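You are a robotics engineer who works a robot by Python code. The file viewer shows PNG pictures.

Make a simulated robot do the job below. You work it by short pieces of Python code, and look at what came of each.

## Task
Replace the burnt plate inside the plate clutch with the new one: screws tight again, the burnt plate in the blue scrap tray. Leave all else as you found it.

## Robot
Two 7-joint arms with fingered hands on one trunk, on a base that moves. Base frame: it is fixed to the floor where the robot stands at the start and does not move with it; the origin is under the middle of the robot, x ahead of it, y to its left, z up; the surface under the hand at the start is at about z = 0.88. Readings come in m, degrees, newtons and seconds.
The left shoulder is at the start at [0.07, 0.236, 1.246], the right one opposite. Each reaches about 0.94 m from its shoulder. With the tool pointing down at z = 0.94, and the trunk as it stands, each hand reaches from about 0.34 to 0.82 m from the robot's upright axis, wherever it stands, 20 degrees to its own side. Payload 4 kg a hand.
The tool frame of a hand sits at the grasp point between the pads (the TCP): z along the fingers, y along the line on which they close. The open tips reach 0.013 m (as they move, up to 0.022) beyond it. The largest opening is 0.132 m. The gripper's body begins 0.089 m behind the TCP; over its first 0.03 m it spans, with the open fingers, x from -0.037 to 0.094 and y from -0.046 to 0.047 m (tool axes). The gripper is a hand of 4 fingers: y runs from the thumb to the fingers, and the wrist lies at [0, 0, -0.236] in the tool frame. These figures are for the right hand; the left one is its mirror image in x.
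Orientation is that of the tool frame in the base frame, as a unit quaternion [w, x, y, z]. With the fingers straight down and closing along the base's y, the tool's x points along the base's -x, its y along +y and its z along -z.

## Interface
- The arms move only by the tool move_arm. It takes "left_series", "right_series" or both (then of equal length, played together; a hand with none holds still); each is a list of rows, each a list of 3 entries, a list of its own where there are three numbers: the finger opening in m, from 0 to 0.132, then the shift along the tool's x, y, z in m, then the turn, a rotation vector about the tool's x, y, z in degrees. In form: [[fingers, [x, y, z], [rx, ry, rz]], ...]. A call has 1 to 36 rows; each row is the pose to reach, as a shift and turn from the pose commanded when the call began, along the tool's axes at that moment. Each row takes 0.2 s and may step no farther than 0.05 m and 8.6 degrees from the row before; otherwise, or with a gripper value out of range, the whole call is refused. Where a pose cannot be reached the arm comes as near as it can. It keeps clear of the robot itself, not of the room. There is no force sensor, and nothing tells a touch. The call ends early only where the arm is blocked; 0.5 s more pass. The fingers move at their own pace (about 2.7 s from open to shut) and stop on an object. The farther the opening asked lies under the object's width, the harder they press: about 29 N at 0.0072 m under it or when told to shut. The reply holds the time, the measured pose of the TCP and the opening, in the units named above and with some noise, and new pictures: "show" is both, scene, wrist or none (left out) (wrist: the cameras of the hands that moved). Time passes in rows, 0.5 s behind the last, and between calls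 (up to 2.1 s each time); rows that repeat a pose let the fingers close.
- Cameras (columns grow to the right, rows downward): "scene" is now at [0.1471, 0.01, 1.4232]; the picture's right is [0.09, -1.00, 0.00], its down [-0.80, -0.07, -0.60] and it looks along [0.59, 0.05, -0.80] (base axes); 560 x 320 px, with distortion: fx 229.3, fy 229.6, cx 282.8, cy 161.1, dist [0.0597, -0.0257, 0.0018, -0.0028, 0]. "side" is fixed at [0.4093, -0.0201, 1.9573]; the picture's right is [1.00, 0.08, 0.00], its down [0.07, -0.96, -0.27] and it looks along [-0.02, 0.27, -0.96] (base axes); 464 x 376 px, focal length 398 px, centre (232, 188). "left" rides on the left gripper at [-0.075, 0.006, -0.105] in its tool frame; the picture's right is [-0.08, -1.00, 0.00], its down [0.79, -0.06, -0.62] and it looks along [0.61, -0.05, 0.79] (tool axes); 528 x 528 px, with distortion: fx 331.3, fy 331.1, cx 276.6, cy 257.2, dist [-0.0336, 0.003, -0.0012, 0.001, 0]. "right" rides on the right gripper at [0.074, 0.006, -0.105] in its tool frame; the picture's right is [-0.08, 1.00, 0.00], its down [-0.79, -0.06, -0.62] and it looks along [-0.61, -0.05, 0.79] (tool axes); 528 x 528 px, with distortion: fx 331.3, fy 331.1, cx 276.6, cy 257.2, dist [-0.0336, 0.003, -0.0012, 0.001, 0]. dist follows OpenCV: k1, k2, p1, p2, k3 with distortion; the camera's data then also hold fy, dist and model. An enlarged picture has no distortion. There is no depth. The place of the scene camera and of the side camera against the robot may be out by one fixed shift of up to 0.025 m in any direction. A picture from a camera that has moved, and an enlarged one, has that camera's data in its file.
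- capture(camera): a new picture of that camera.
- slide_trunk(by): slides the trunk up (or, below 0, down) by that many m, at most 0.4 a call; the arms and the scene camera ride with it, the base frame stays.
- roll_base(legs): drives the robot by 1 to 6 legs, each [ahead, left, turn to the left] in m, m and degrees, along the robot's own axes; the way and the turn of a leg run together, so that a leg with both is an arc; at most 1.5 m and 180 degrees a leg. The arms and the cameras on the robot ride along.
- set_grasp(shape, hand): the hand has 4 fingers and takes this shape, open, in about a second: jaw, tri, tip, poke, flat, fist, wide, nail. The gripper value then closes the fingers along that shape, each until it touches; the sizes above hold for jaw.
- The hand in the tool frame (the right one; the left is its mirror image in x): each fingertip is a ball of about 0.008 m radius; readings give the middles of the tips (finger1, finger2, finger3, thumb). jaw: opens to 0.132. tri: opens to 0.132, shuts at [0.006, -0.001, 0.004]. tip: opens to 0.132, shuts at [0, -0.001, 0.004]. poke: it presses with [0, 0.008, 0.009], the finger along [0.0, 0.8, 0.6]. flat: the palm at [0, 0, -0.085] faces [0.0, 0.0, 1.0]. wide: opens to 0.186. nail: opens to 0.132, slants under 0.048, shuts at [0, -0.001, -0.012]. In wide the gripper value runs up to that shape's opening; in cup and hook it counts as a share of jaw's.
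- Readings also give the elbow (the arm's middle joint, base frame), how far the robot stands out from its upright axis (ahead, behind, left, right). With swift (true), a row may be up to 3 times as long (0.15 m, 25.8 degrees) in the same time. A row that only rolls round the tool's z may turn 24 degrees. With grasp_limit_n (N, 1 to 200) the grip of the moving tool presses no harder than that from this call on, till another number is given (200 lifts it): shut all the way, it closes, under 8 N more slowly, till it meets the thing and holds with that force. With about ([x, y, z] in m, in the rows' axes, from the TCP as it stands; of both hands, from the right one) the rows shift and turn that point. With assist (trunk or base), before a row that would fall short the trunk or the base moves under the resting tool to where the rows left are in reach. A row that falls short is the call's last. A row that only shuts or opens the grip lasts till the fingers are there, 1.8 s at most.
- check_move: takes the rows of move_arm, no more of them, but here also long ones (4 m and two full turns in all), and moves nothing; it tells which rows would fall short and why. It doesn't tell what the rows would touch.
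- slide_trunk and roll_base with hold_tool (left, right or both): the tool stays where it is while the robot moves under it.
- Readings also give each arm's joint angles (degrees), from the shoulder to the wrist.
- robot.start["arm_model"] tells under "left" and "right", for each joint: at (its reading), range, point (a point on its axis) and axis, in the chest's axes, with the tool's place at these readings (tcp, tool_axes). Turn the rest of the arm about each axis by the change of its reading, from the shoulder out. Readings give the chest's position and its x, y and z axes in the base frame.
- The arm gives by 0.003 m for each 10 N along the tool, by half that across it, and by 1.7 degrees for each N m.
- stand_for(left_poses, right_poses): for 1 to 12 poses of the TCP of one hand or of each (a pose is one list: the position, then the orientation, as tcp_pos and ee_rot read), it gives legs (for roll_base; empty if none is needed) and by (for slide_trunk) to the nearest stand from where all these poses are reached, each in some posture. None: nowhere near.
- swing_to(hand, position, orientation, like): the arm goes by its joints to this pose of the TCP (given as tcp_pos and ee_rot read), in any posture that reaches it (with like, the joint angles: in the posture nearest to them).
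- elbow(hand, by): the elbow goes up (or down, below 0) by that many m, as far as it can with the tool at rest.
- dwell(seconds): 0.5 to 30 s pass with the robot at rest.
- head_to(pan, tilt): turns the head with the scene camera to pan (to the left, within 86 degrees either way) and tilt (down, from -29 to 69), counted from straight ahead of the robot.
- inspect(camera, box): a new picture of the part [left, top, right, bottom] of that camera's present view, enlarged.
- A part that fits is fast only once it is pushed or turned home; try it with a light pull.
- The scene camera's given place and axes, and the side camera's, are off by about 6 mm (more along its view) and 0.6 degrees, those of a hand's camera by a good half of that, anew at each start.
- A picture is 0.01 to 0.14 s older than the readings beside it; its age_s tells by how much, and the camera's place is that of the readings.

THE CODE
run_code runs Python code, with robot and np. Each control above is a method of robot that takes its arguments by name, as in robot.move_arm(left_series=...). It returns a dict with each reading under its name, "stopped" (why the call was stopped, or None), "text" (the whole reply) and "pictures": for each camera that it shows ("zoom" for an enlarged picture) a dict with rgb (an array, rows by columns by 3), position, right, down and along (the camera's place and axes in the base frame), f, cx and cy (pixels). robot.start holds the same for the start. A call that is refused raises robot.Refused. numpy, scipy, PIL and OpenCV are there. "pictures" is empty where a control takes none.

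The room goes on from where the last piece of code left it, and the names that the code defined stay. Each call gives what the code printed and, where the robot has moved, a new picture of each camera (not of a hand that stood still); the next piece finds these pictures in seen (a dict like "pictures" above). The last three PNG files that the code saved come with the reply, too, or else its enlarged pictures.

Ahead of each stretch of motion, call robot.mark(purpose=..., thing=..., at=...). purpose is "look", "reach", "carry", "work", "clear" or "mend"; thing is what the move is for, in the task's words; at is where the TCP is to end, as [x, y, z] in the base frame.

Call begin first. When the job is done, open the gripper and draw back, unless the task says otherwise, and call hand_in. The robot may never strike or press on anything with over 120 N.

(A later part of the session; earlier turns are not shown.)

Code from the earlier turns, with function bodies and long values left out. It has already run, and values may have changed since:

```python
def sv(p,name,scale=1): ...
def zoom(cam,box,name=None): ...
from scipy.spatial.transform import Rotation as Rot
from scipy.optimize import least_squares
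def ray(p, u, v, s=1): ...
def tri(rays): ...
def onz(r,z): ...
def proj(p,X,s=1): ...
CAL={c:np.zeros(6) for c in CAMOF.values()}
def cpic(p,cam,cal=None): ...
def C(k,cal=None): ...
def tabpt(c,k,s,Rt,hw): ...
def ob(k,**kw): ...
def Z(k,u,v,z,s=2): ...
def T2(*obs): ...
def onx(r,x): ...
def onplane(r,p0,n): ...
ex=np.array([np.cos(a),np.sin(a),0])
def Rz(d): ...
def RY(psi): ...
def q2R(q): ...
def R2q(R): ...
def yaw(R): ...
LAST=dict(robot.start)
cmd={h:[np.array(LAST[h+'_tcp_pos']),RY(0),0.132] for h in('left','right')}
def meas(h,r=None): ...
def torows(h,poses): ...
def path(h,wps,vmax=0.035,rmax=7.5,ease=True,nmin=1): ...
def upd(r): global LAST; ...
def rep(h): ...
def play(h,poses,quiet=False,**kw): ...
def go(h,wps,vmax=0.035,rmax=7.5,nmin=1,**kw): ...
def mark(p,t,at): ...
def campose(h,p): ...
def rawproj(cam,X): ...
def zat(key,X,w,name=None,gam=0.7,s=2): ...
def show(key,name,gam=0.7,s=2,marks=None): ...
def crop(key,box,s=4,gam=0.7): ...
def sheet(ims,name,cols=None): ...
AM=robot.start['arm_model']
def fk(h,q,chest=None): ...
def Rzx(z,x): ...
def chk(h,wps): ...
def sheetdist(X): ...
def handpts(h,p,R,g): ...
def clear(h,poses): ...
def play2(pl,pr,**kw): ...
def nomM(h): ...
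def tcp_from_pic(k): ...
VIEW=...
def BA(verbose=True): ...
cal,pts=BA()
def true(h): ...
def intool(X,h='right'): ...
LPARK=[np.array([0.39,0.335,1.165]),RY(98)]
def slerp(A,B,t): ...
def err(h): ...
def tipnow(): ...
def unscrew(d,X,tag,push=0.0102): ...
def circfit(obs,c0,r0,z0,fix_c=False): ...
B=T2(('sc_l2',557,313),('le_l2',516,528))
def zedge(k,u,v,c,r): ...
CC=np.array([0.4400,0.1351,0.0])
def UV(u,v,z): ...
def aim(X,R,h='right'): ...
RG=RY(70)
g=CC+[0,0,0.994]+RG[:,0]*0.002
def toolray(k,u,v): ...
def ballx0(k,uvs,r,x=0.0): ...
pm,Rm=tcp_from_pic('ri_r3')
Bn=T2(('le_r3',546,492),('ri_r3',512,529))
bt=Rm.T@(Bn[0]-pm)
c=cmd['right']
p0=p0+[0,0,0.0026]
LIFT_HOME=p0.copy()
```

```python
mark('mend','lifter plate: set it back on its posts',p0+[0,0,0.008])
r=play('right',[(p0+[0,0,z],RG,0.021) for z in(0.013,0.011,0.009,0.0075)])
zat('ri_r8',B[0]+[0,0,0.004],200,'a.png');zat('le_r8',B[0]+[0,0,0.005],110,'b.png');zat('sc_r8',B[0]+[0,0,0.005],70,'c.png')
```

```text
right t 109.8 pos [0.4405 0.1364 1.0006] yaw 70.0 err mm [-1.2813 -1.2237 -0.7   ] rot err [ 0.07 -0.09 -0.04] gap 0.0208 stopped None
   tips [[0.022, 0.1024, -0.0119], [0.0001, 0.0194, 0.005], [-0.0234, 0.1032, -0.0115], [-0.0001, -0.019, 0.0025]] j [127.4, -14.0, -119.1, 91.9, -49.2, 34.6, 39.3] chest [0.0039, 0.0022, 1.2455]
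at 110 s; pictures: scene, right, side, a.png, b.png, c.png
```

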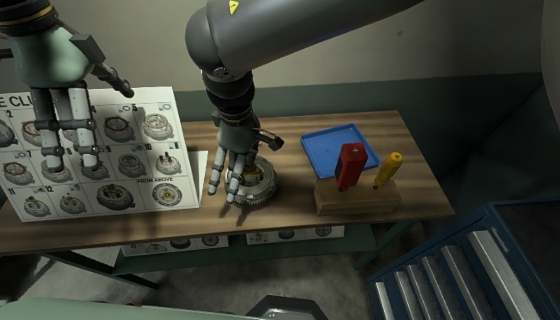

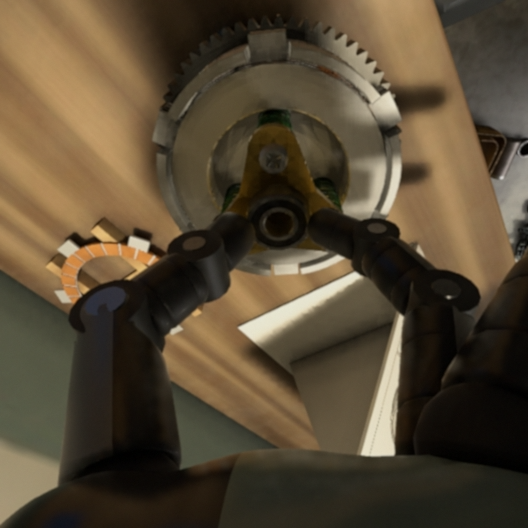

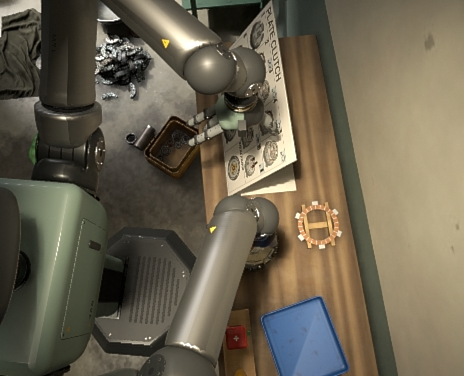

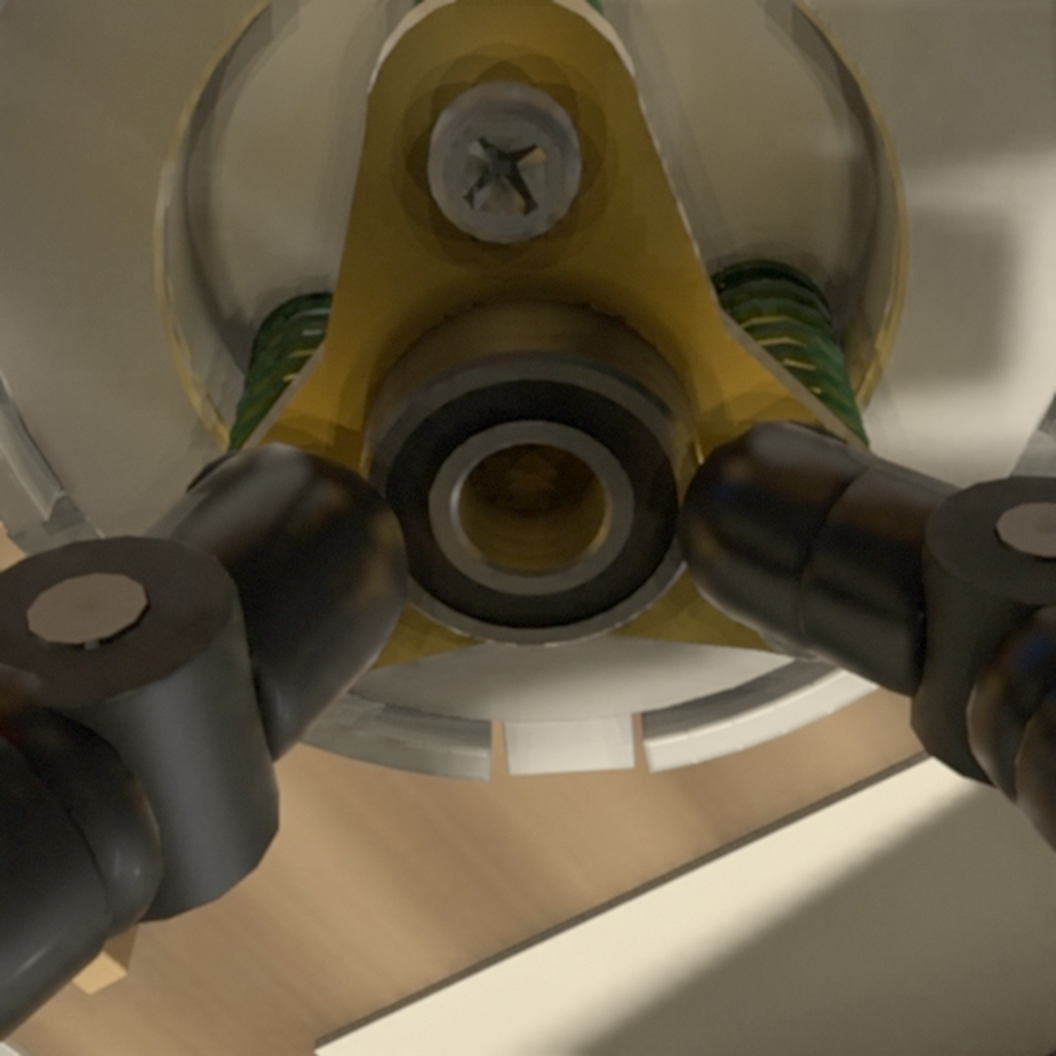

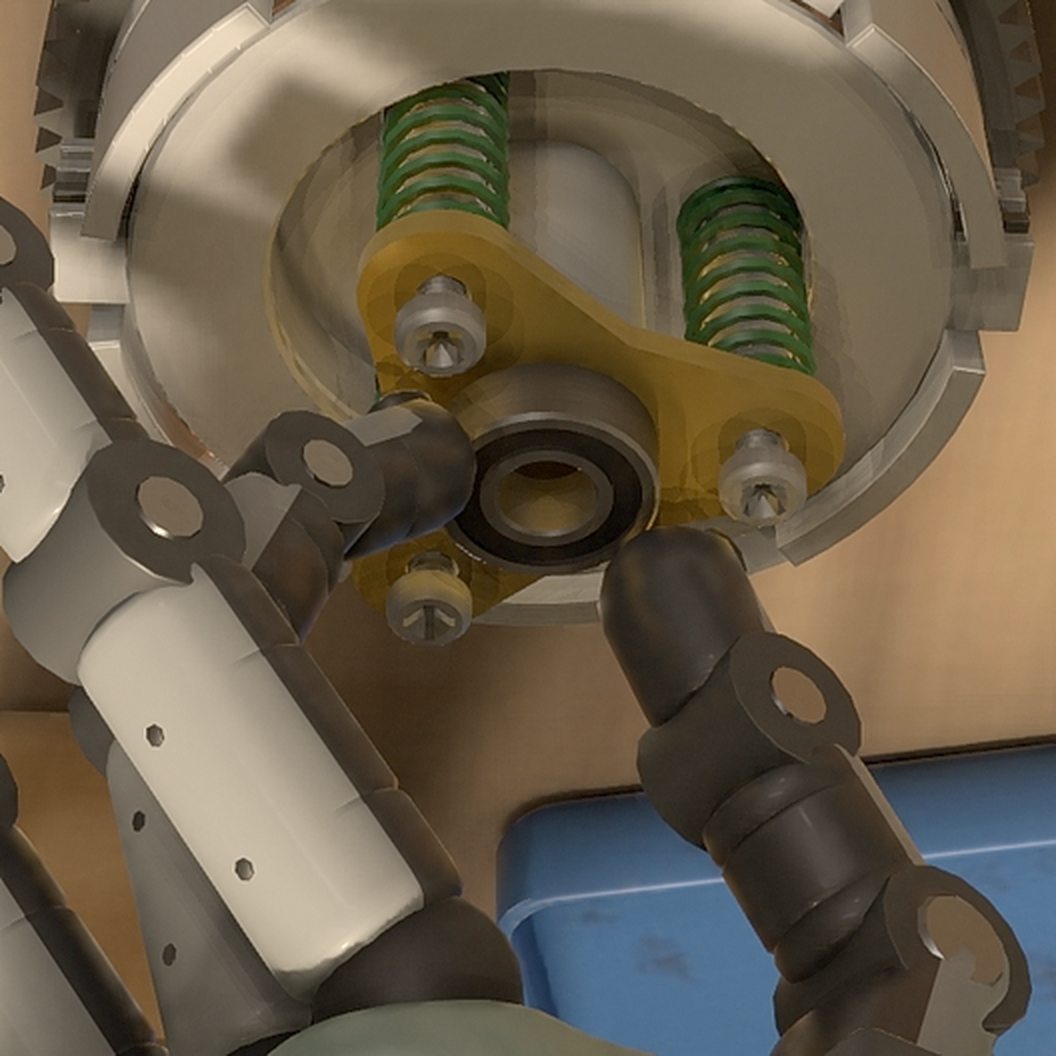

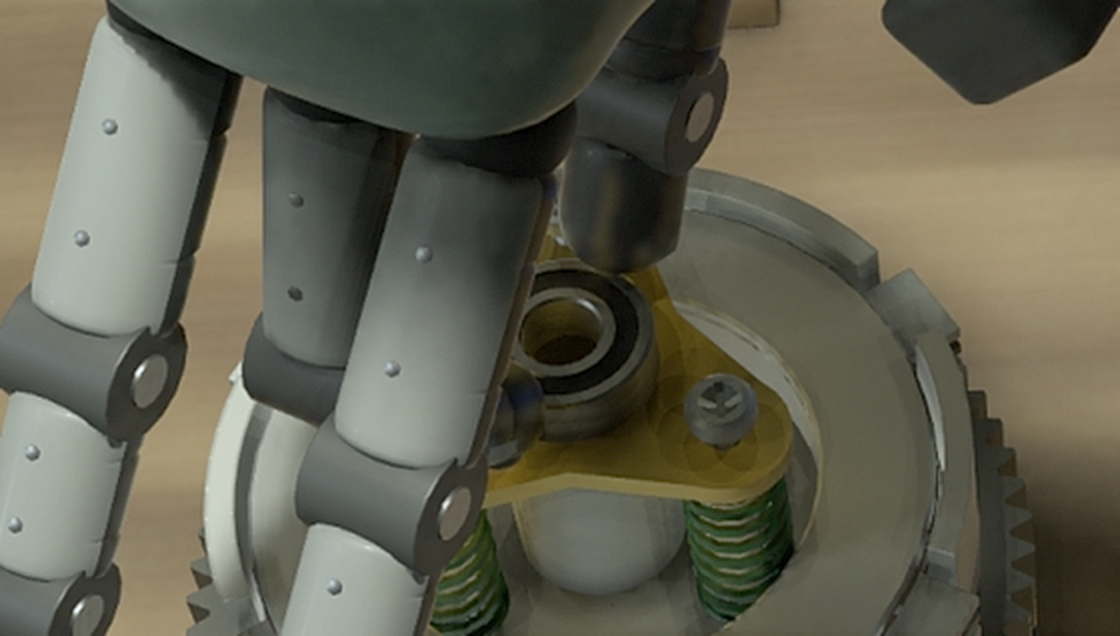

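```python
r=go('right',[(p0+[0,0,0.022],RG,0.05)],vmax=0.006,quiet=True,grasp_limit_n=200)
r=robot.set_grasp(shape='nail',hand='right');upd(r);cmd['right'][2]=0.132;print(r['right_fingertips'])
mark('reach','lifter plate with its three screws',g)
r=play('right',[(cmd['right'][0],RG,0.038)]*3)
zat('ri_s1',B[0]+[0,0,0.018],230,'a.png',gam=0.55);zat('le_s1',B[0]+[0,0,0.02],130,'b.png',gam=0.6)
```

```text
[[0.022, 0.1024, -0.0119], [0.0006, 0.0726, 0.0068], [-0.0228, 0.1012, -0.0111], [-0.0001, -0.0732, 0.0045]]
right t 114.8 pos [0.4411 0.1369 1.0153] yaw 70.0 err mm [-0.6813 -0.7237 -0.5   ] rot err [ 0.07 -0.09 -0.04] gap 0.0379 stopped None
   tips [[0.0234, 0.101, -0.0103], [-0.0001, 0.0265, -0.0112], [-0.0232, 0.0999, -0.0102], [-0.0004, -0.0289, -0.0122]] j [128.8, -13.5, -118.2, 91.8, -50.0, 36.1, 38.9] chest [0.0039, 0.0022, 1.2455]
at 115 s; pictures: scene, right, side, a.png, b.png
```

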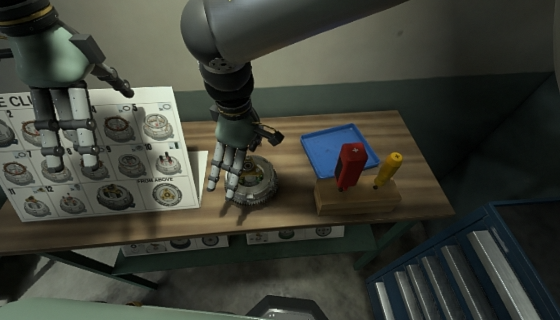

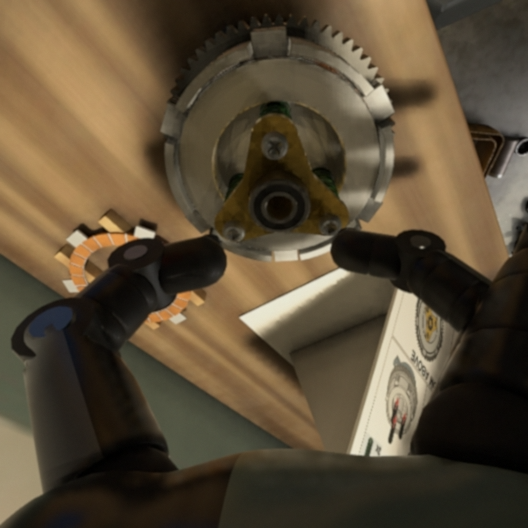

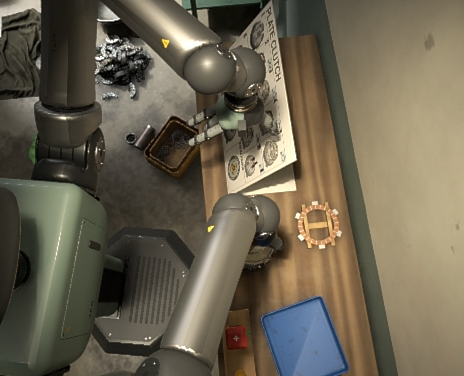

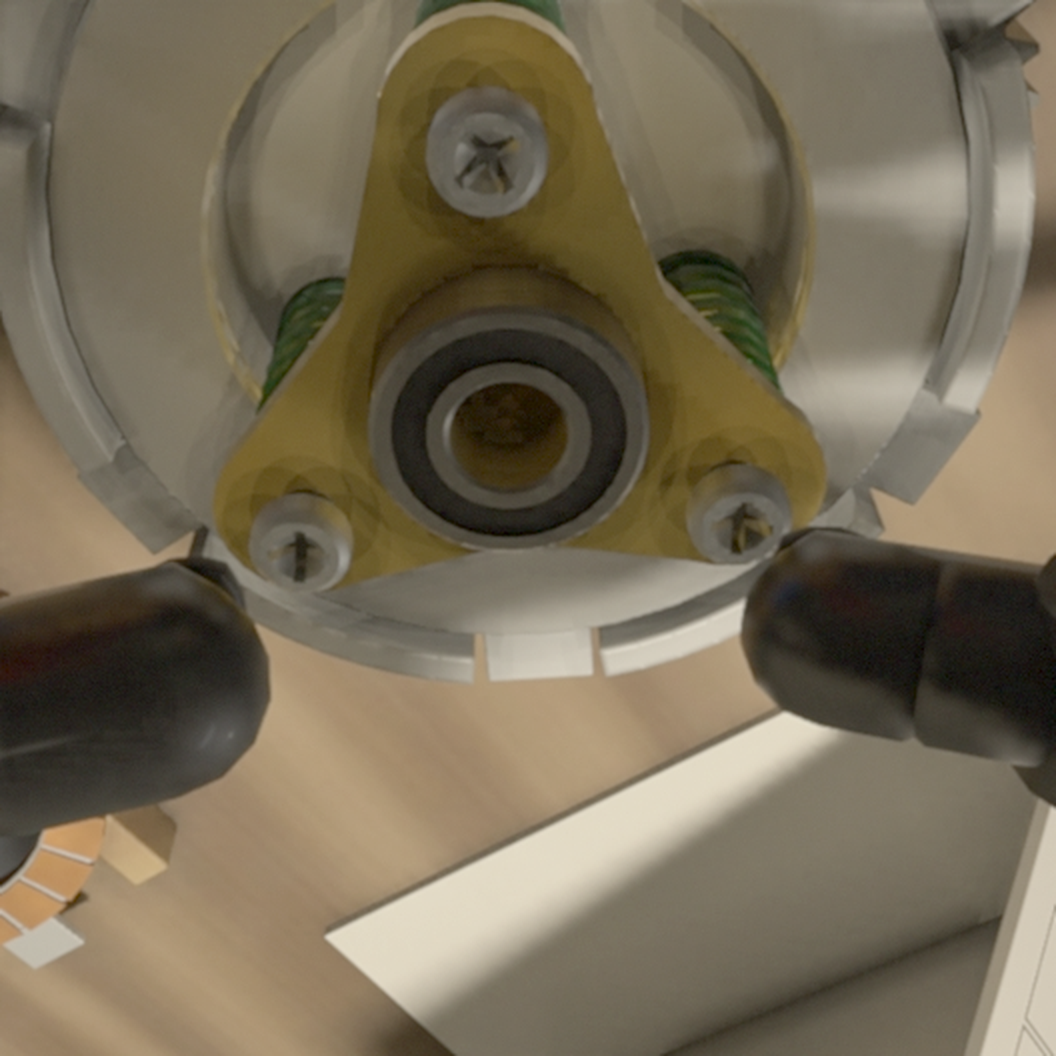

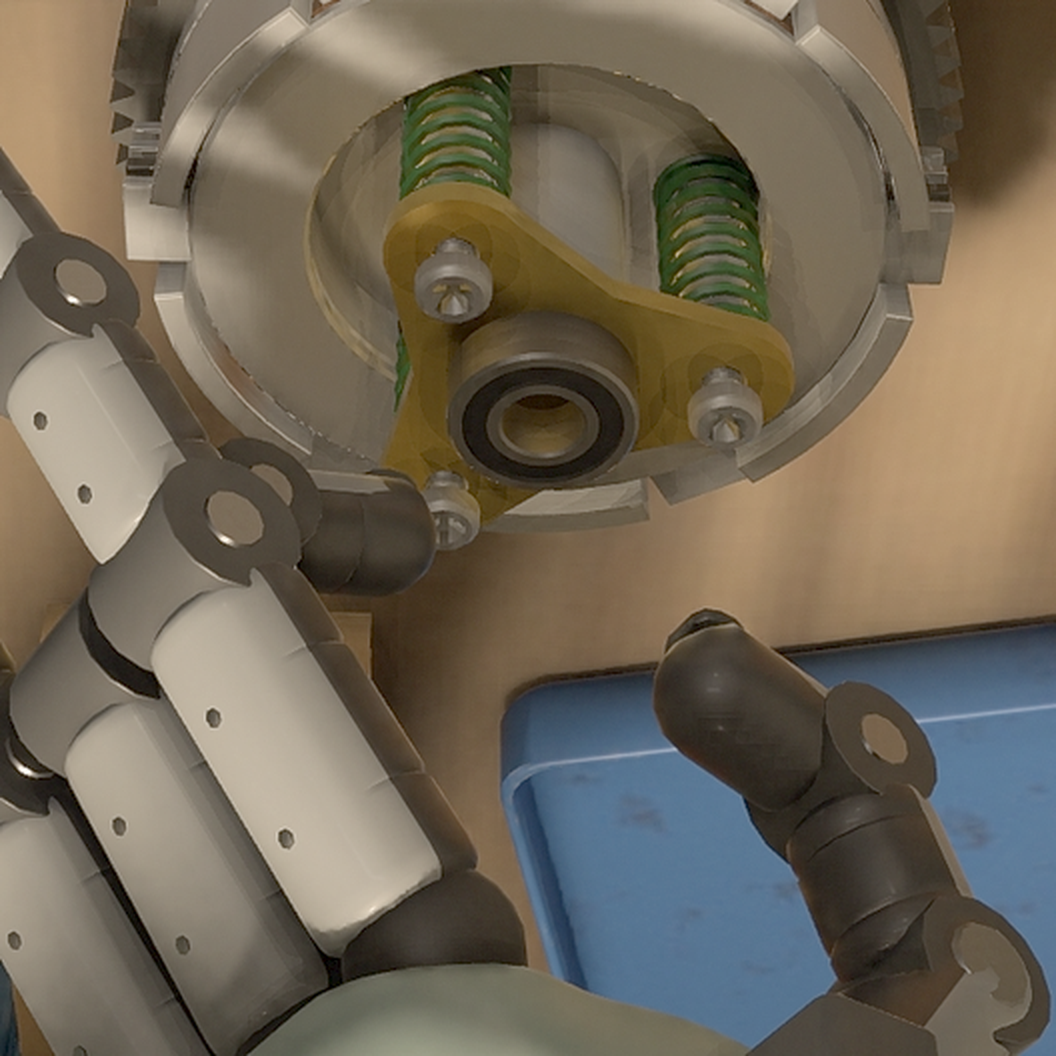

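```python
pm,Rm=true('right')
zat('le_s2',pm+Rm@[0,0.02,-0.008],50,gam=0.55);zat('le_s3',pm+Rm@[0,-0.022,-0.008],50,gam=0.55)
sheet([crop('le_s2',(0,0,528,528),1,0.5),crop('le_s3',(0,0,528,528),1,0.5)],'a.png')
zat('ri_s2',pm+Rm@[0,0.024,-0.008],90);zat('ri_s3',pm+Rm@[0,-0.026,-0.008],90)
sheet([crop('ri_s3',(0,0,528,528),1,0.45),crop('ri_s2',(0,0,528,528),1,0.45)],'b.png')
zat('sc_s3',pm+Rm@[0,-0.022,-0.008],42,'c.png',gam=0.5)
out=[Z('ri_s1',u,v,0.980)-CC for u,v in[(345,312),(661,268),(378,100),(597,95),(365,200),(632,190),(487,15),(215,500),(826,465),(540,548)]]
for o in out: print(np.round(RG.T@(o*[1,1,0])*1000,1))
```

```text
[  9.2 -17.3   0. ]
[11.4 14.6  0. ]
[ 29.8 -11.3   0. ]
[28.7  8.9  0. ]
[ 20.5 -13.7   0. ]
[19.5 11.9  0. ]
[36.5 -0.6  0. ]
[-11.8 -34.7   0. ]
[-12.5  32.1   0. ]
[-20.8   0.6   0. ]
at 115 s; pictures: a.png, b.png, c.png
```

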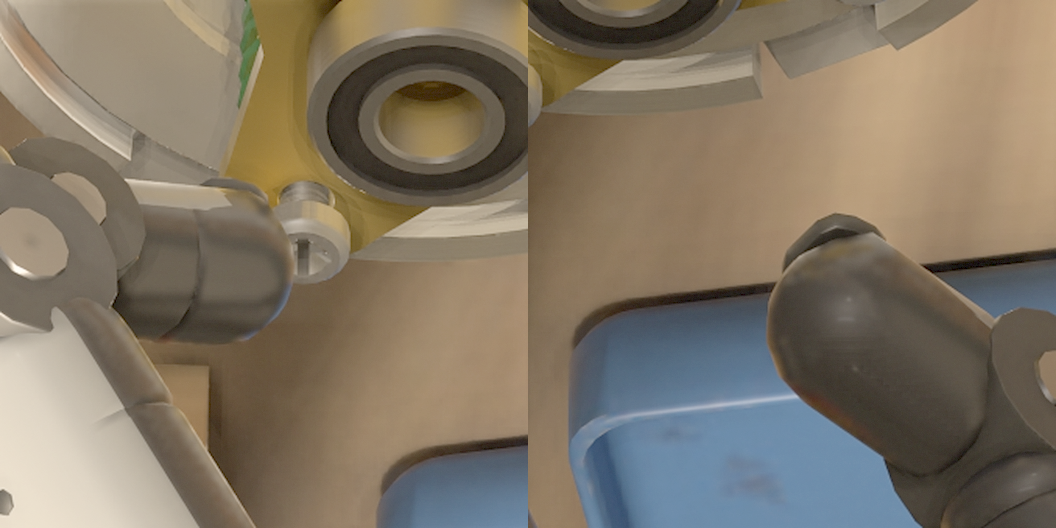

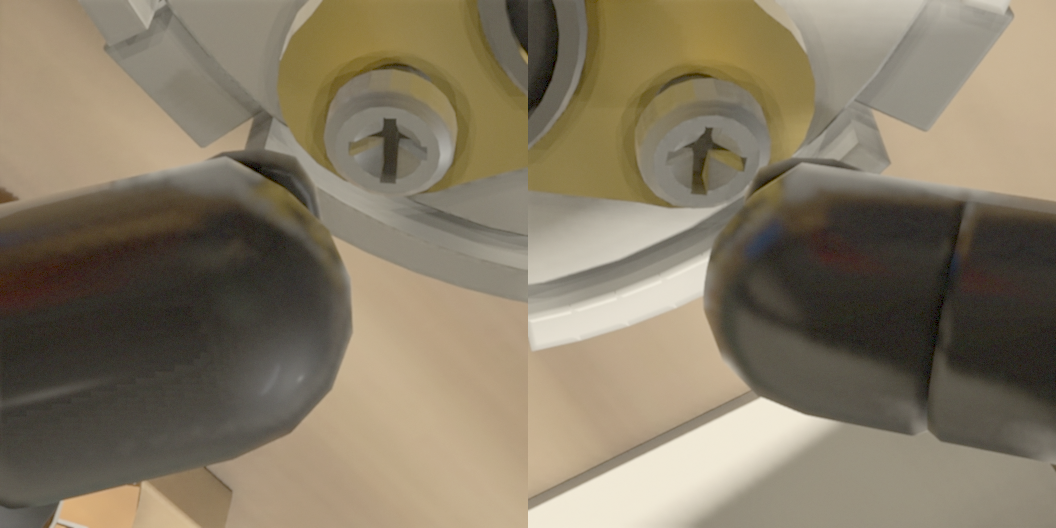

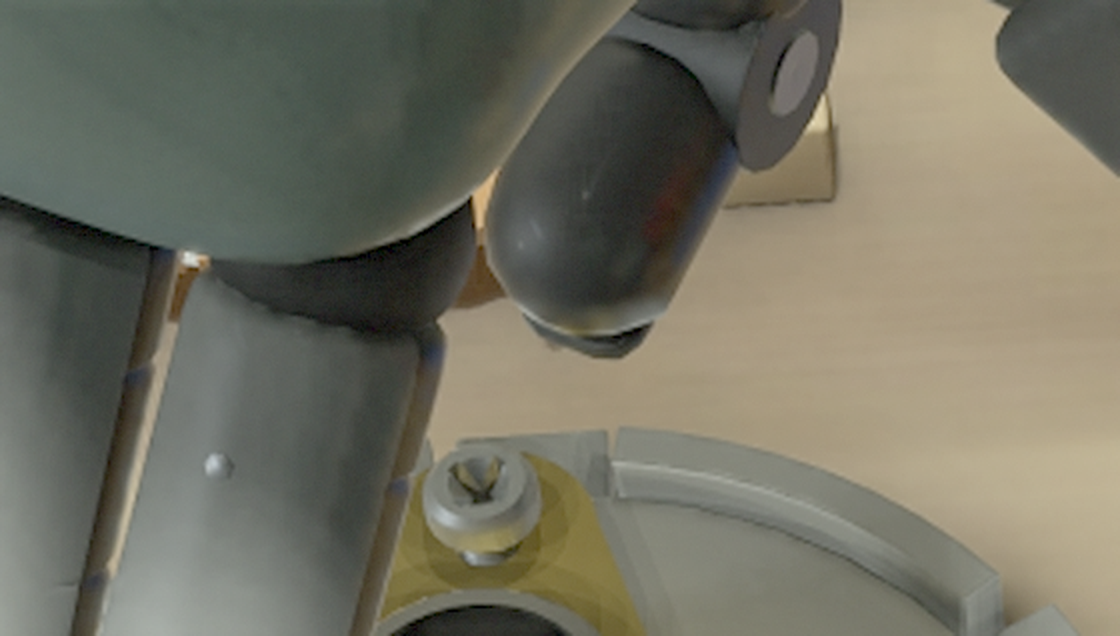

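```python
RVIEW=[np.array([0.545,-0.015,1.128]),RY(118)]
c=cmd['right']
ps=path('right',[(c[0]+[0.005,-0.005,0.03],RY(74),0.06),([0.51,0.04,1.115],RY(100),0.11),(RVIEW[0],RVIEW[1],0.132)],vmax=0.03)
print(robot.check_move(right_series=torows('right',ps))['text'])
mark('clear','lifter plate: make room for the left hand',RVIEW[0])
r=play('right',ps)
mark('reach','stand from which the new plate is in reach',RVIEW[0])
r=robot.roll_base(legs=[[0,0,18]],hold_tool='both');upd(r);print(r['text'])
rep('left');rep('right')
```

```text
every row is in reach
right fingertips at the last pose, as now bent (base frame): [[0.465, -0.084, 1.139], [0.52, -0.029, 1.139], [0.444, -0.043, 1.138], [0.569, -0.003, 1.14]]
right t 117.1 pos [ 0.5429 -0.0155  1.129 ] yaw 117.9 err mm [-2.1 -0.5  1. ] rot err [ 0.22  0.14 -0.1 ] gap 0.0843 stopped None
   tips [[0.0234, 0.101, -0.0103], [0.0005, 0.0523, 0.0043], [-0.0232, 0.0999, -0.0102], [0.0001, -0.053, 0.0038]] j [141.7, 1.0, -133.6, 89.4, -47.8, 51.9, -29.9] chest [0.0036, 0.0018, 1.2458]
time_s: 120.3
left_tcp_pos: [0.3897, 0.3342, 1.1668]
left_ee_rot: [0.002, 0.755, -0.656, 0.0]
left_finger_gap: 0.1314
left_shape: tip
left_fingertips: [[-0.0229, 0.1025, -0.0103], [-0.0002, 0.0742, 0.0053], [0.0228, 0.1032, -0.0121], [-0.0007, -0.0758, 0.0033]]
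left_joint angles: [-35.3, 146.4, 58.1, 109.4, -78.2, 41.8, -32.7]
left_elbow: [0.1247, 0.4668, 1.4857]
right_tcp_pos: [0.5433, -0.016, 1.1288]
right_ee_rot: [0.0, 0.857, -0.516, 0.0]
right_finger_gap: 0.1321
right_shape: nail
right_fingertips: [[0.0234, 0.101, -0.0103], [0.0005, 0.0735, 0.0049], [-0.0232, 0.0999, -0.0102], [0.0002, -0.0761, 0.0042]]
right_joint angles: [149.4, 22.4, -141.2, 107.0, -54.0, 44.6, -25.6]
right_elbow: [0.3568, -0.2514, 1.5172]
trunk travel left (down, up): [-0.726, 0.214]
robot x, y, heading: [-0.0007, 0.0046, 17.9]
stands out: [0.601, 0.288, 0.484, 0.427]
chest position: [0.0044, 0.0009, 1.2466]
chest axes: [[0.9505, 0.3107, -0.0035], [-0.3107, 0.9505, -0.0002], [0.0032, 0.0013, 1.0]]
head pan, tilt: [5.3, 53.1]
left t 120.3 pos [0.3897 0.3342 1.1668] yaw 98.0 err mm [-0.3 -0.8  1.8] rot err [-0.17  0.15  0.03] gap 0.1314 stopped None
   tips [[-0.0229, 0.1025, -0.0103], [-0.0002, 0.0742, 0.0053], [0.0228, 0.1032, -0.0121], [-0.0007, -0.0758, 0.0033]] j [-35.3, 146.4, 58.1, 109.4, -78.2, 41.8, -32.7] chest [0.0044, 0.0009, 1.2466]
right t 120.3 pos [ 0.5433 -0.016   1.1288] yaw 117.9 err mm [-1.7 -1.   0.8] rot err [ 0.   0.  -0.1] gap 0.1321 stopped None
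   tips [[0.0234, 0.101, -0.0103], [0.0005, 0.0735, 0.0049], [-0.0232, 0.0999, -0.0102], [0.0002, -0.0761, 0.0042]] j [149.4, 22.4, -141.2, 107.0, -54.0, 44.6, -25.6] chest [0.0044, 0.0009, 1.2466]
at 120 s; pictures: scene, right, side
```

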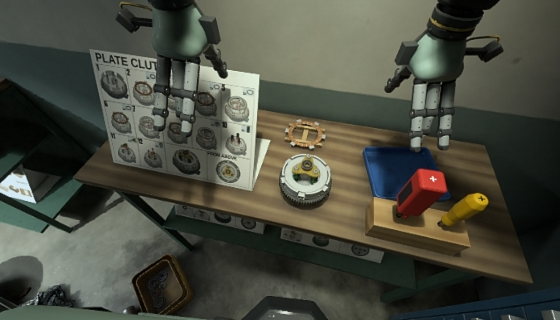

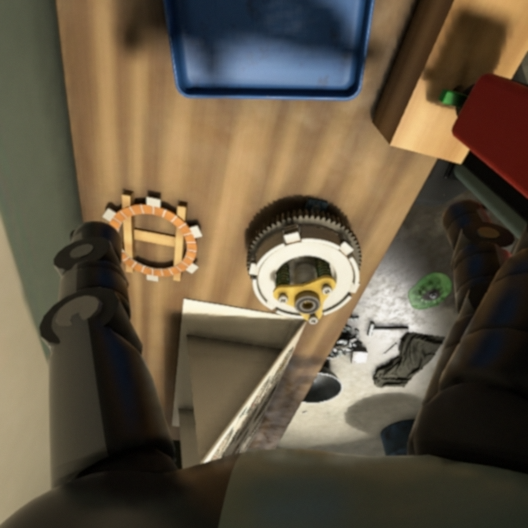

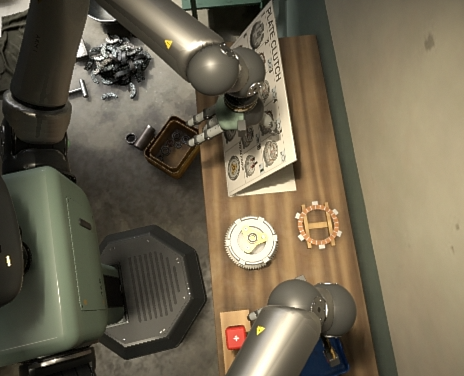

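```python
MK=[pts[f'T{k}{t}'] for k in range(6) for t in'pm']+[B[0]]
zat('sc_t1',CC+[0,0,0.96],90);show('sc_t1','a.png',0.8,marks=MK)
zat('ri_t1',CC+[0,0,0.96],130);show('ri_t1','b.png',0.8,marks=MK)
zat('le_t1',CC+[0,0,0.96],140);show('le_t1','c.png',0.8,marks=MK)
RLG=RY(100)
gl=CC+ex*0.0058+[0,0,0.9825]
chk('left',[([0.41,0.22,1.08],RLG,0.08),(gl+[0,0,0.03],RLG,0.08),(gl,RLG,0.08),(gl+[0,0,0.05],RLG,0.08),([0.37,0.33,1.06],RLG,0.08)])
```

```text
left hand would fall short: row 1, 2, 3, 4, 5 (row 1: joint 2, 5 at its end (1 is at the shoulder); short by 0.095 m and 2.0 degrees; another posture of the arm reaches the last pose; with assist the robot looks for a place from which the rows are in reach)
left fingertips at the last pose, as now bent (base frame): [[0.263, 0.335, 1.074], [0.296, 0.317, 1.057], [0.271, 0.289, 1.074], [0.444, 0.343, 1.059]]
at 120 s; pictures: scene, side, a.png, b.png, c.png
```

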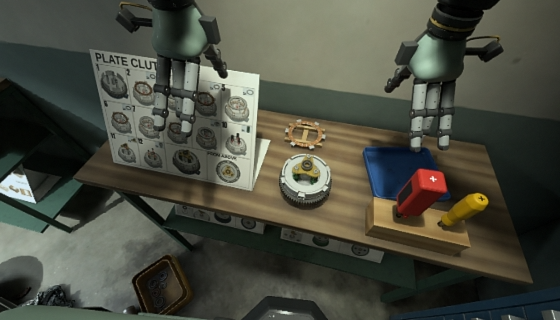

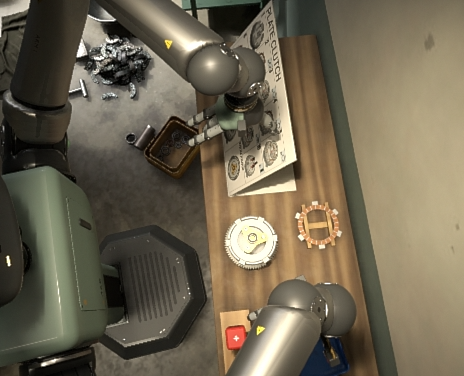

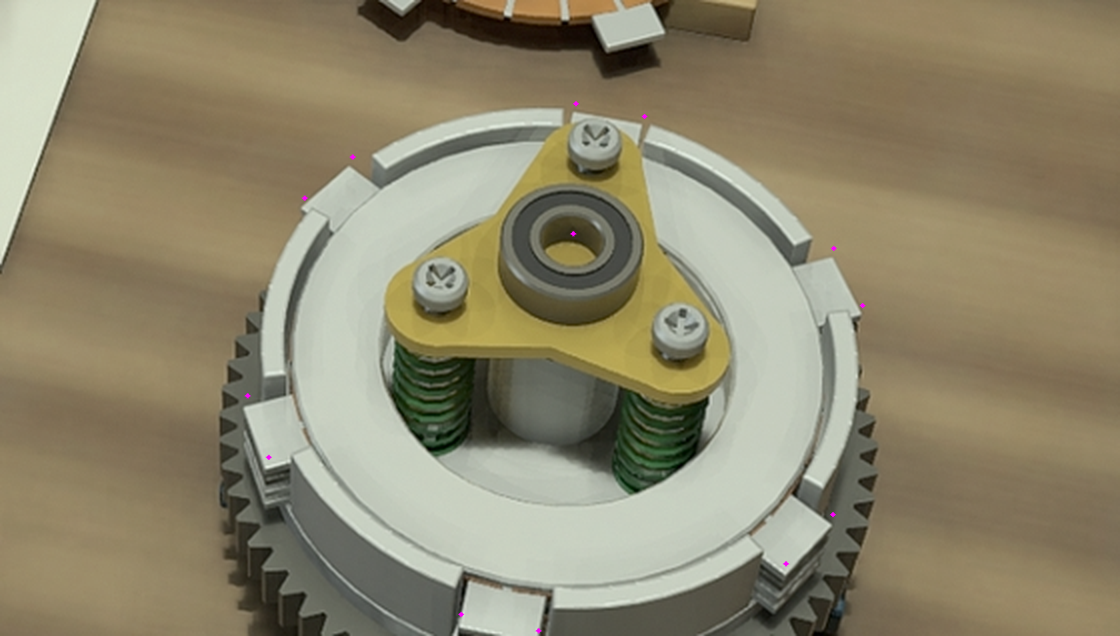

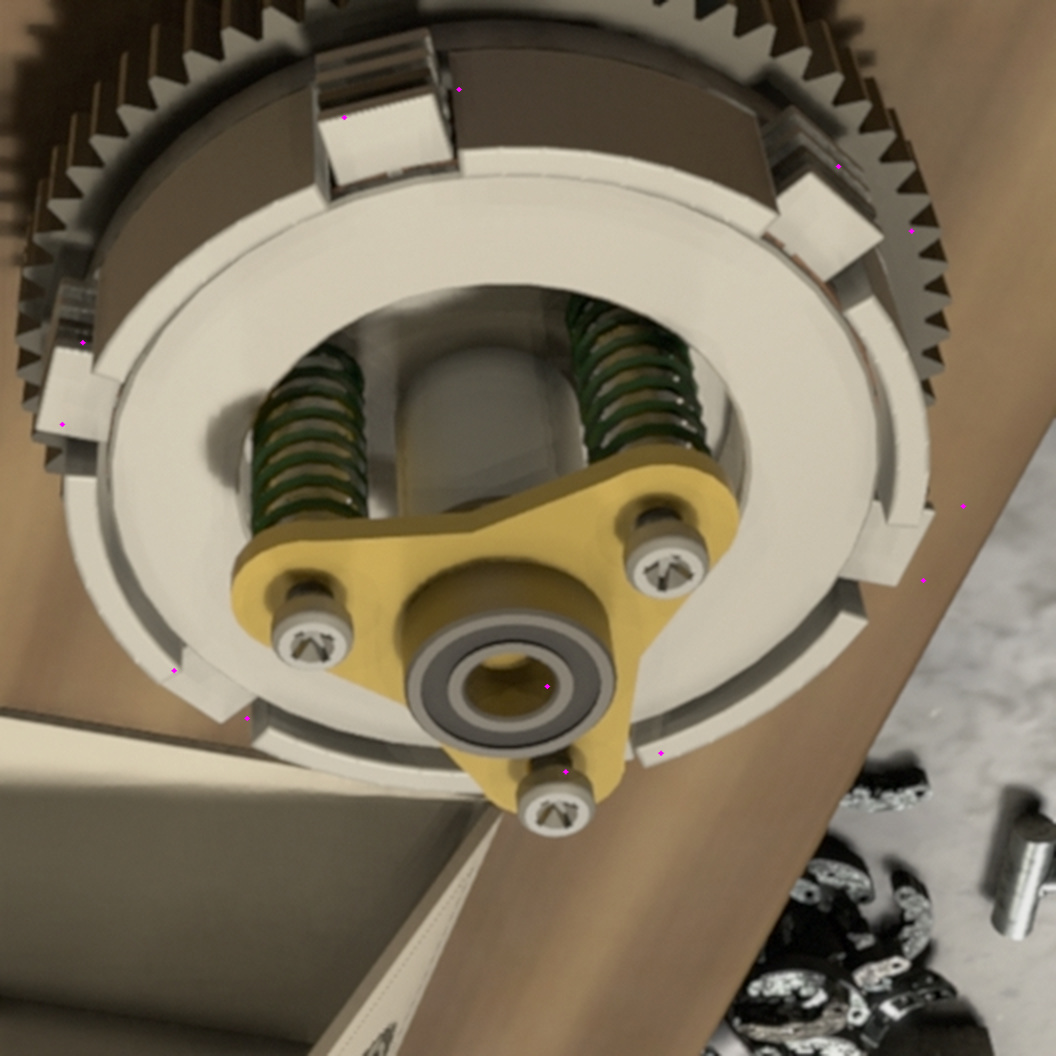

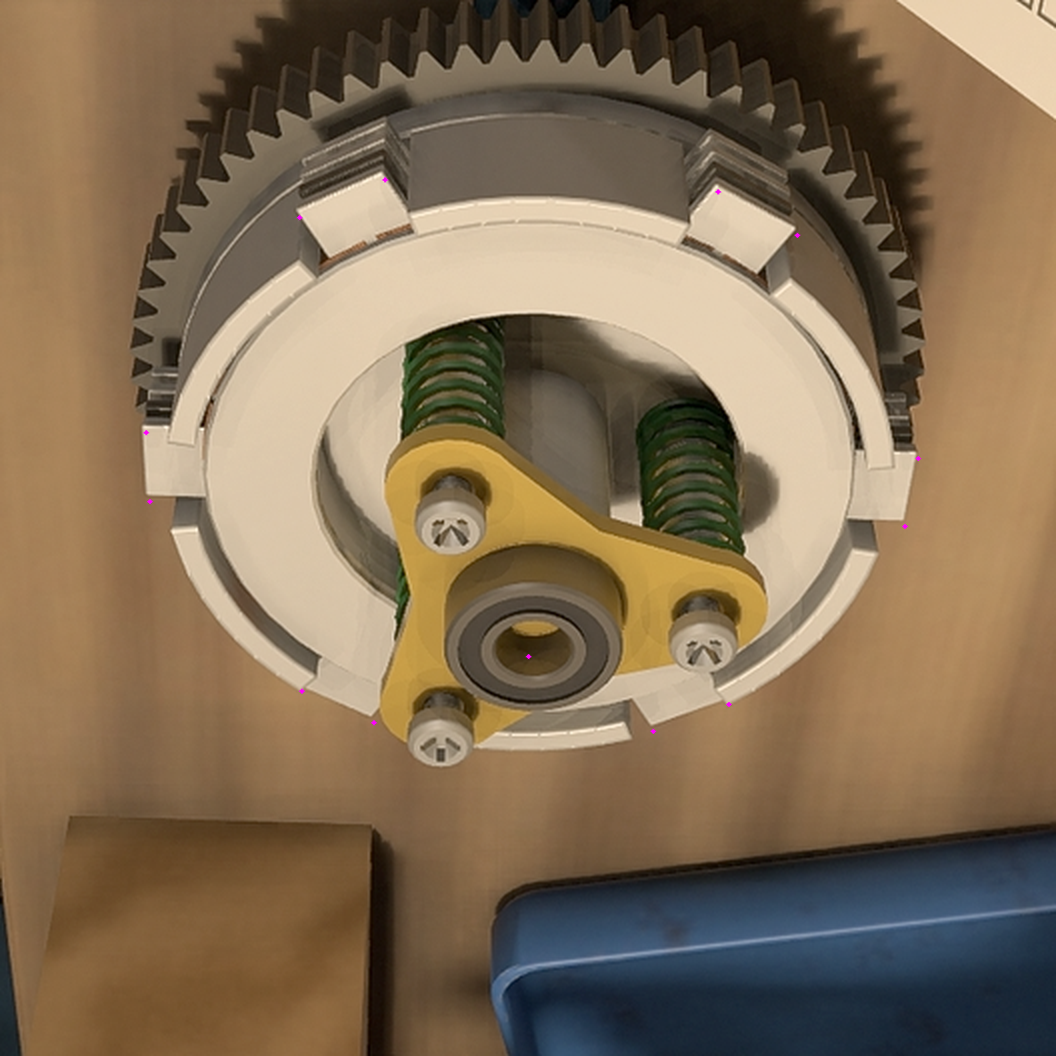

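```python
ob('sc_t1',T0p=(573,112),T0m=(641,126),T1m=(350,166),T1p=(302,208),T2m=(244,407),T2p=(266,468),T4m=(783,573),T4p=(830,523),T5p=(831,257),T5m=(860,315),Bq=(571,241))
ob('ri_t1',T5p=(319,122),T5m=(434,94),T4p=(812,172),T4m=(883,237),T3p=(934,512),T3m=(896,585),T0m=(56,349),T0p=(35,429),T1p=(222,722),Bq=(510,687))
ob('le_t1',T2p=(297,209),T2m=(382,172),T1p=(716,184),T1m=(795,229),T0p=(916,452),T0m=(903,520),T3m=(143,426),T3p=(146,495),T5m=(653,724),Bq=(533,649))
for k in('sc_t1','ri_t1','le_t1'): VIEW[k]=k
cal,pts=BA();CAL.update(cal)
def fk(h,q):
    m=AM[h];R=np.eye(3);t=np.zeros(3);J=[]
    for i in range(7):
        a=R@np.array(m['axis'][i]);a/=np.linalg.norm(a);p=R@np.array(m['point'][i])+t;J.append(p)
        Ri=Rot.from_rotvec(a*np.radians(q[i]-m['at'][i])).as_matrix()
        R=Ri@R;t=Ri@(t-p)+p
    ch=np.array(LAST['chest position']);A=np.array(LAST['chest axes']).T
    return A@(R@np.array(m['tcp'])+t)+ch,A@R@np.array(m['tool_axes']).T,np.array(J)@A.T+ch
print(fk('left',LAST['left_joint angles'])[0],LAST['left_tcp_pos'])
def ik(h,p,R,q0,w=0.0):
    rg=np.array(AM[h]['range']);q0=np.clip(q0,rg[:,0]+1e-3,rg[:,1]-1e-3)
    def f(q):
        a,b,_=fk(h,q);return np.concatenate([(a-p)*1000,Rot.from_matrix(b@R.T).as_rotvec(degrees=True)*3,(q-q0)*(w+1e-3)])
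    s=least_squares(f,q0,bounds=(rg[:,0],rg[:,1]),max_nfev=60);return s.x,np.abs(s.fun[:6]).max()
rng=np.random.default_rng(0);rg=np.array(AM['left']['range'])
for nm,p,R in[('grasp',gl,RLG),('park',np.array([0.37,0.33,1.06]),RLG),('now',LPARK[0],LPARK[1])]:
    sol=[]
    for i in range(25):
        q,e=ik('left',p,R,rng.uniform(rg[:,0],rg[:,1]))
        if e<1: sol.append(q)
    print(nm)
    for q in sorted(sol,key=lambda q:q[0])[::2]: print('  ',np.round(q),np.round(fk('left',q)[2][3],2))
```

```text
rms 1.0740566470059858 tip radii [0.0081 0.0096] sil [-0.13  0.13  0.02  0.1  -0.21 -0.02  0.12  0.03 -0.03  0.09  0.03 -0.42  0.04 -0.12 -0.5   0.09  0.11  0.08 -0.04  0.24  0.07 -0.01  0.09]
('si_cl', 'T4m', 326, 583) [-0.15   -4.4009]
('le_cl', 'T1p', 421, 473) [4.1264 1.7837]
scene [-10.5103  -1.3082 -20.8296] [-0.5465 -0.3175 -0.2142]
side [-0.798  -9.0518 -2.2363] [-0.025  -0.3787 -0.0968]
left [-1.3142  2.3713  6.0898] [-0.1636  0.1131 -0.0869]
right [-1.2815  1.9433 -0.8547] [ 0.192  -0.0037 -0.2228]
   le0 [ 0.01 -0.04 -0.05] [0.002 0.004 0.   ]
   le_t1 [ 0.22 -0.03 -0.02] [0.    0.017 0.001]
   lee [-0.14 -0.    0.09] [-0.001 -0.017 -0.002]
   lef [0.03 0.04 0.01] [-0.001  0.001  0.   ]
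   ri0 [ 0.08  0.08 -0.15] [-0.004  0.005  0.006]
   ri_t1 [ 0.86 -0.08 -0.01] [ 0.007  0.088 -0.025]
   rid1 [0.11 0.33 0.77] [-0.025 -0.023  0.005]
   rid4 [-0.26 -0.02  0.06] [ 0.    -0.013 -0.002]
   rie1 [-0.05 -0.2  -0.39] [ 0.024 -0.013  0.015]
   sc0 [-0.03  0.18  0.02] [-0.031 -0.006 -0.003]
   sc_t1 [ 0.19 -0.57  0.01] [0.09  0.027 0.005]
   sce2 [-0.18  0.21 -0.04] [-0.026 -0.023 -0.004]
   scf [0.01 0.04 0.01] [-0.005  0.001  0.001]
N [0.6193 0.2003 0.8952 1.7533] 100.4566241349448 T [0.4406 0.1358 0.9471 0.1795] 10.282378562379652 g [0.0647 0.0076] S [0.4406 0.1358 0.9837 0.1765 0.0268] 10.110026652995968
Bq [0.4408 0.1362 0.9893]
b1 [ 0.3756 -0.0458  0.9492]
b1b [ 0.3755 -0.0465  0.8828]
b2 [ 0.4443 -0.0333  0.9495]
b3 [ 0.4099 -0.2326  0.9489]
pin [0.4817 0.0247 1.1595]
r1 [0.5722 0.2522 0.8922]
r2 [0.5813 0.254  0.8922]
r3 [0.5936 0.1345 0.8936]
r4 [0.6029 0.1367 0.8929]
red [ 0.4182 -0.0921  1.1048]
sh [0.5582 0.2957 0.8816]
tc [ 0.8084 -0.3235  0.8774]
tip1 [0.425  0.1557 1.0065]
yel [ 0.4374 -0.176   1.0756]
[0.3866 0.3312 1.1691] [0.3897, 0.3342, 1.1668]
grasp
   [102.  11. -96. 100. -84.  11.  -9.] [0.31 0.38 1.32]
   [104.  11. -98. 100. -82.  12.  -9.] [0.3  0.38 1.32]
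park
   [-41. 144.  51. 121. -65.  29. -21.] [0.14 0.49 1.45]
   [-37. 147.  44. 121. -58.  31. -19.] [0.13 0.47 1.48]
   [ 121.   43. -106.  119.  -84.   23.  -24.] [0.16 0.52 1.38]
   [ 121.   43. -106.  119.  -84.   23.  -24.] [0.16 0.52 1.38]
now
   [-35. 147.  56. 109. -76.  42. -33.] [0.12 0.46 1.49]
   [ 139.   35. -116.  108.  -84.   39.  -35.] [0.13 0.48 1.47]
   [ 144.   34. -122.  109.  -78.   41.  -33.] [0.12 0.47 1.48]
at 120 s; pictures: none, as the robot has not moved
```

```python
CC=np.array([0.4406,0.1358,0.0])
def sols(h,p,R,n=40):
    rg=np.array(AM[h]['range']);out=[]
    for i in range(n):
        q,e=ik(h,p,R,rng.uniform(rg[:,0],rg[:,1]))
        if e<1.5 and all(np.abs(q-o).max()>12 for o in out): out.append(q)
    return sorted(out,key=lambda q:q[0])
for psi in(100,220):
    print(psi)
    for q in sols('left',CC+[0,0,0.9825],RY(psi),70): print('  ',np.round(q),np.round(fk('left',q)[2][3],2))
q0=np.array(LAST['left_joint angles'])
for q1 in([140,25,-115,100,-75,40,-25],):
    for t in np.linspace(0,1,6):
        p,R,J=fk('left',q0+(np.array(q1)-q0)*t);print(round(t,1),p,np.round(R[:,2],2),J[3])
```

```text
100
   [102.  11. -96. 101. -84.  11.  -8.] [0.31 0.38 1.32]
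   [ 112.   10. -107.  103.  -72.   18.   -5.] [0.3  0.37 1.37]
   [ 121.    6. -118.  105.  -58.   23.   -0.] [0.28 0.35 1.41]
220
   [102.  11. -96. 101. -84.  11. 112.] [0.31 0.38 1.32]
   [ 113.    9. -109.  104.  -70.   18.  116.] [0.29 0.37 1.37]
   [ 122.    6. -120.  106.  -57.   24.  120.] [0.28 0.35 1.42]
   [ 137.   -5. -139.  108.  -28.   31.  132.] [0.25 0.27 1.48]
0.0 [0.3866 0.3312 1.1691] [ 0.  0. -1.] [0.121  0.4641 1.4858]
0.2 [0.311  0.5193 1.225 ] [ 0.3  -0.12 -0.95] [-0.0672  0.5263  1.4425]
0.4 [0.3043 0.5324 1.1659] [ 0.49 -0.44 -0.75] [-0.1116  0.5723  1.299 ]
0.6 [0.3952 0.4004 1.1465] [ 0.36 -0.72 -0.59] [0.0066 0.592  1.2268]
0.8 [0.4395 0.2543 1.1646] [ 0.09 -0.63 -0.77] [0.1468 0.5497 1.3169]
1.0 [0.4543 0.2658 1.1912] [ 0.1  -0.04 -0.99] [0.1657 0.4273 1.4891]
at 120 s; pictures: none, as the robot has not moved
```

```python
gl=CC+ex*0.0058+[0,0,0.9825]
mark('reach','lifter plate with its three screws',gl)
r=robot.set_grasp(shape='jaw',hand='left');upd(r)
up=np.array([0.375,0.345,1.24]);t1=np.array([0.385,0.27,1.23])
chk('left',[(up,RY(98),0.085)])
q1,e=ik('left',t1,RLG,np.array([140,25,-120,100,-65,45,-20.]),w=0.01);print(np.round(q1),e)
q0,e=ik('left',up,RY(98),np.array(LAST['left_joint angles']),w=0.01);print(np.round(q0),e)
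for t in np.linspace(0,1,6):
    p,R,J=fk('left',q0+(q1-q0)*t);print(round(t,1),p,round(clear('left',[(p,R,0.13)]),3),J[3])
```

```text
left hand would fall short: row 1 (row 1: joint 2, 5 at its end (1 is at the shoulder); short by 0.03 m and 1.0 degrees; another posture of the arm reaches the last pose; with assist the robot looks for a place from which the rows are in reach)
left fingertips at the last pose, as now bent (base frame): [[0.297, 0.357, 1.237], [0.301, 0.335, 1.237], [0.303, 0.312, 1.237], [0.449, 0.356, 1.239]]
[ 153.   24. -121.  106.  -76.   53.  -26.] 0.000549258004812182
[-27. 147.  56. 104. -84.  50. -42.] 4.387886109593118
0.0 [0.3735 0.3454 1.2385] 0.102 [0.0871 0.4501 1.5123]
0.2 [0.2805 0.5113 1.2771] 0.184 [-0.0973  0.5159  1.4452]
0.4 [0.2844 0.5068 1.215 ] 0.137 [-0.1197  0.5697  1.297 ]
0.6 [0.3643 0.3687 1.2061] 0.077 [0.0104 0.5922 1.2476]
0.8 [0.3852 0.2369 1.2137] 0.091 [0.1319 0.5426 1.3624]
1.0 [0.385 0.27  1.23 ] 0.095 [0.1143 0.4082 1.5301]
at 121 s; pictures: scene, side
```

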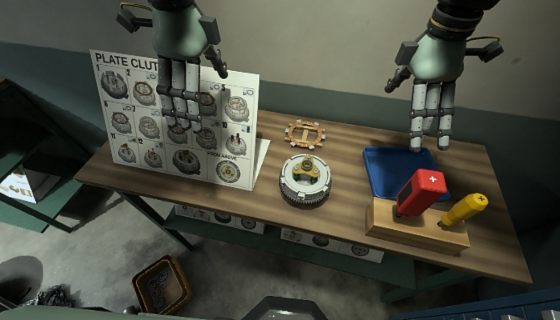

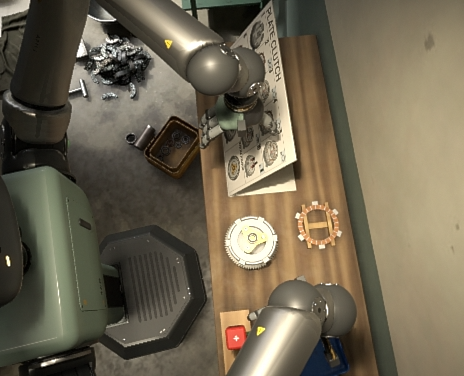

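```python
up=np.array([0.36,0.385,1.225]);t1=np.array([0.385,0.27,1.215])
ps=path('left',[(up,RY(98),0.11)],vmax=0.03)
t=robot.check_move(left_series=torows('left',ps))['text'];print(t)
if t.startswith('every'):
    play('left',ps)
    try:
        r=robot.swing_to(hand='left',position=[float(v) for v in t1],orientation=[float(v) for v in R2q(RLG)],like=[150,24,-121,106,-74,50,-25]);upd(r)
        cmd['left']=[t1.copy(),RLG,0.11];rep('left');print(r['stopped'])
    except robot.Refused as e: print('refused',e)
```

```text
every row is in reach
left fingertips at the last pose, as now bent (base frame): [[0.282, 0.397, 1.222], [0.286, 0.375, 1.222], [0.288, 0.352, 1.222], [0.434, 0.396, 1.224]]
left t 123.2 pos [0.359  0.3856 1.228 ] yaw 98.0 err mm [-1.   0.6  3. ] rot err [-0.17  0.15  0.03] gap 0.1098 stopped None
   tips [[-0.0233, 0.0626, 0.0057], [-0.0002, 0.0621, 0.0066], [0.023, 0.062, 0.0059], [-0.0002, -0.0649, 0.0034]] j [-21.5, 146.2, 45.9, 105.8, -81.1, 50.9, -46.3] chest [0.0039, 0.0008, 1.2464]
refused it found no way there; nothing moved
at 123 s; pictures: scene, left, side
```

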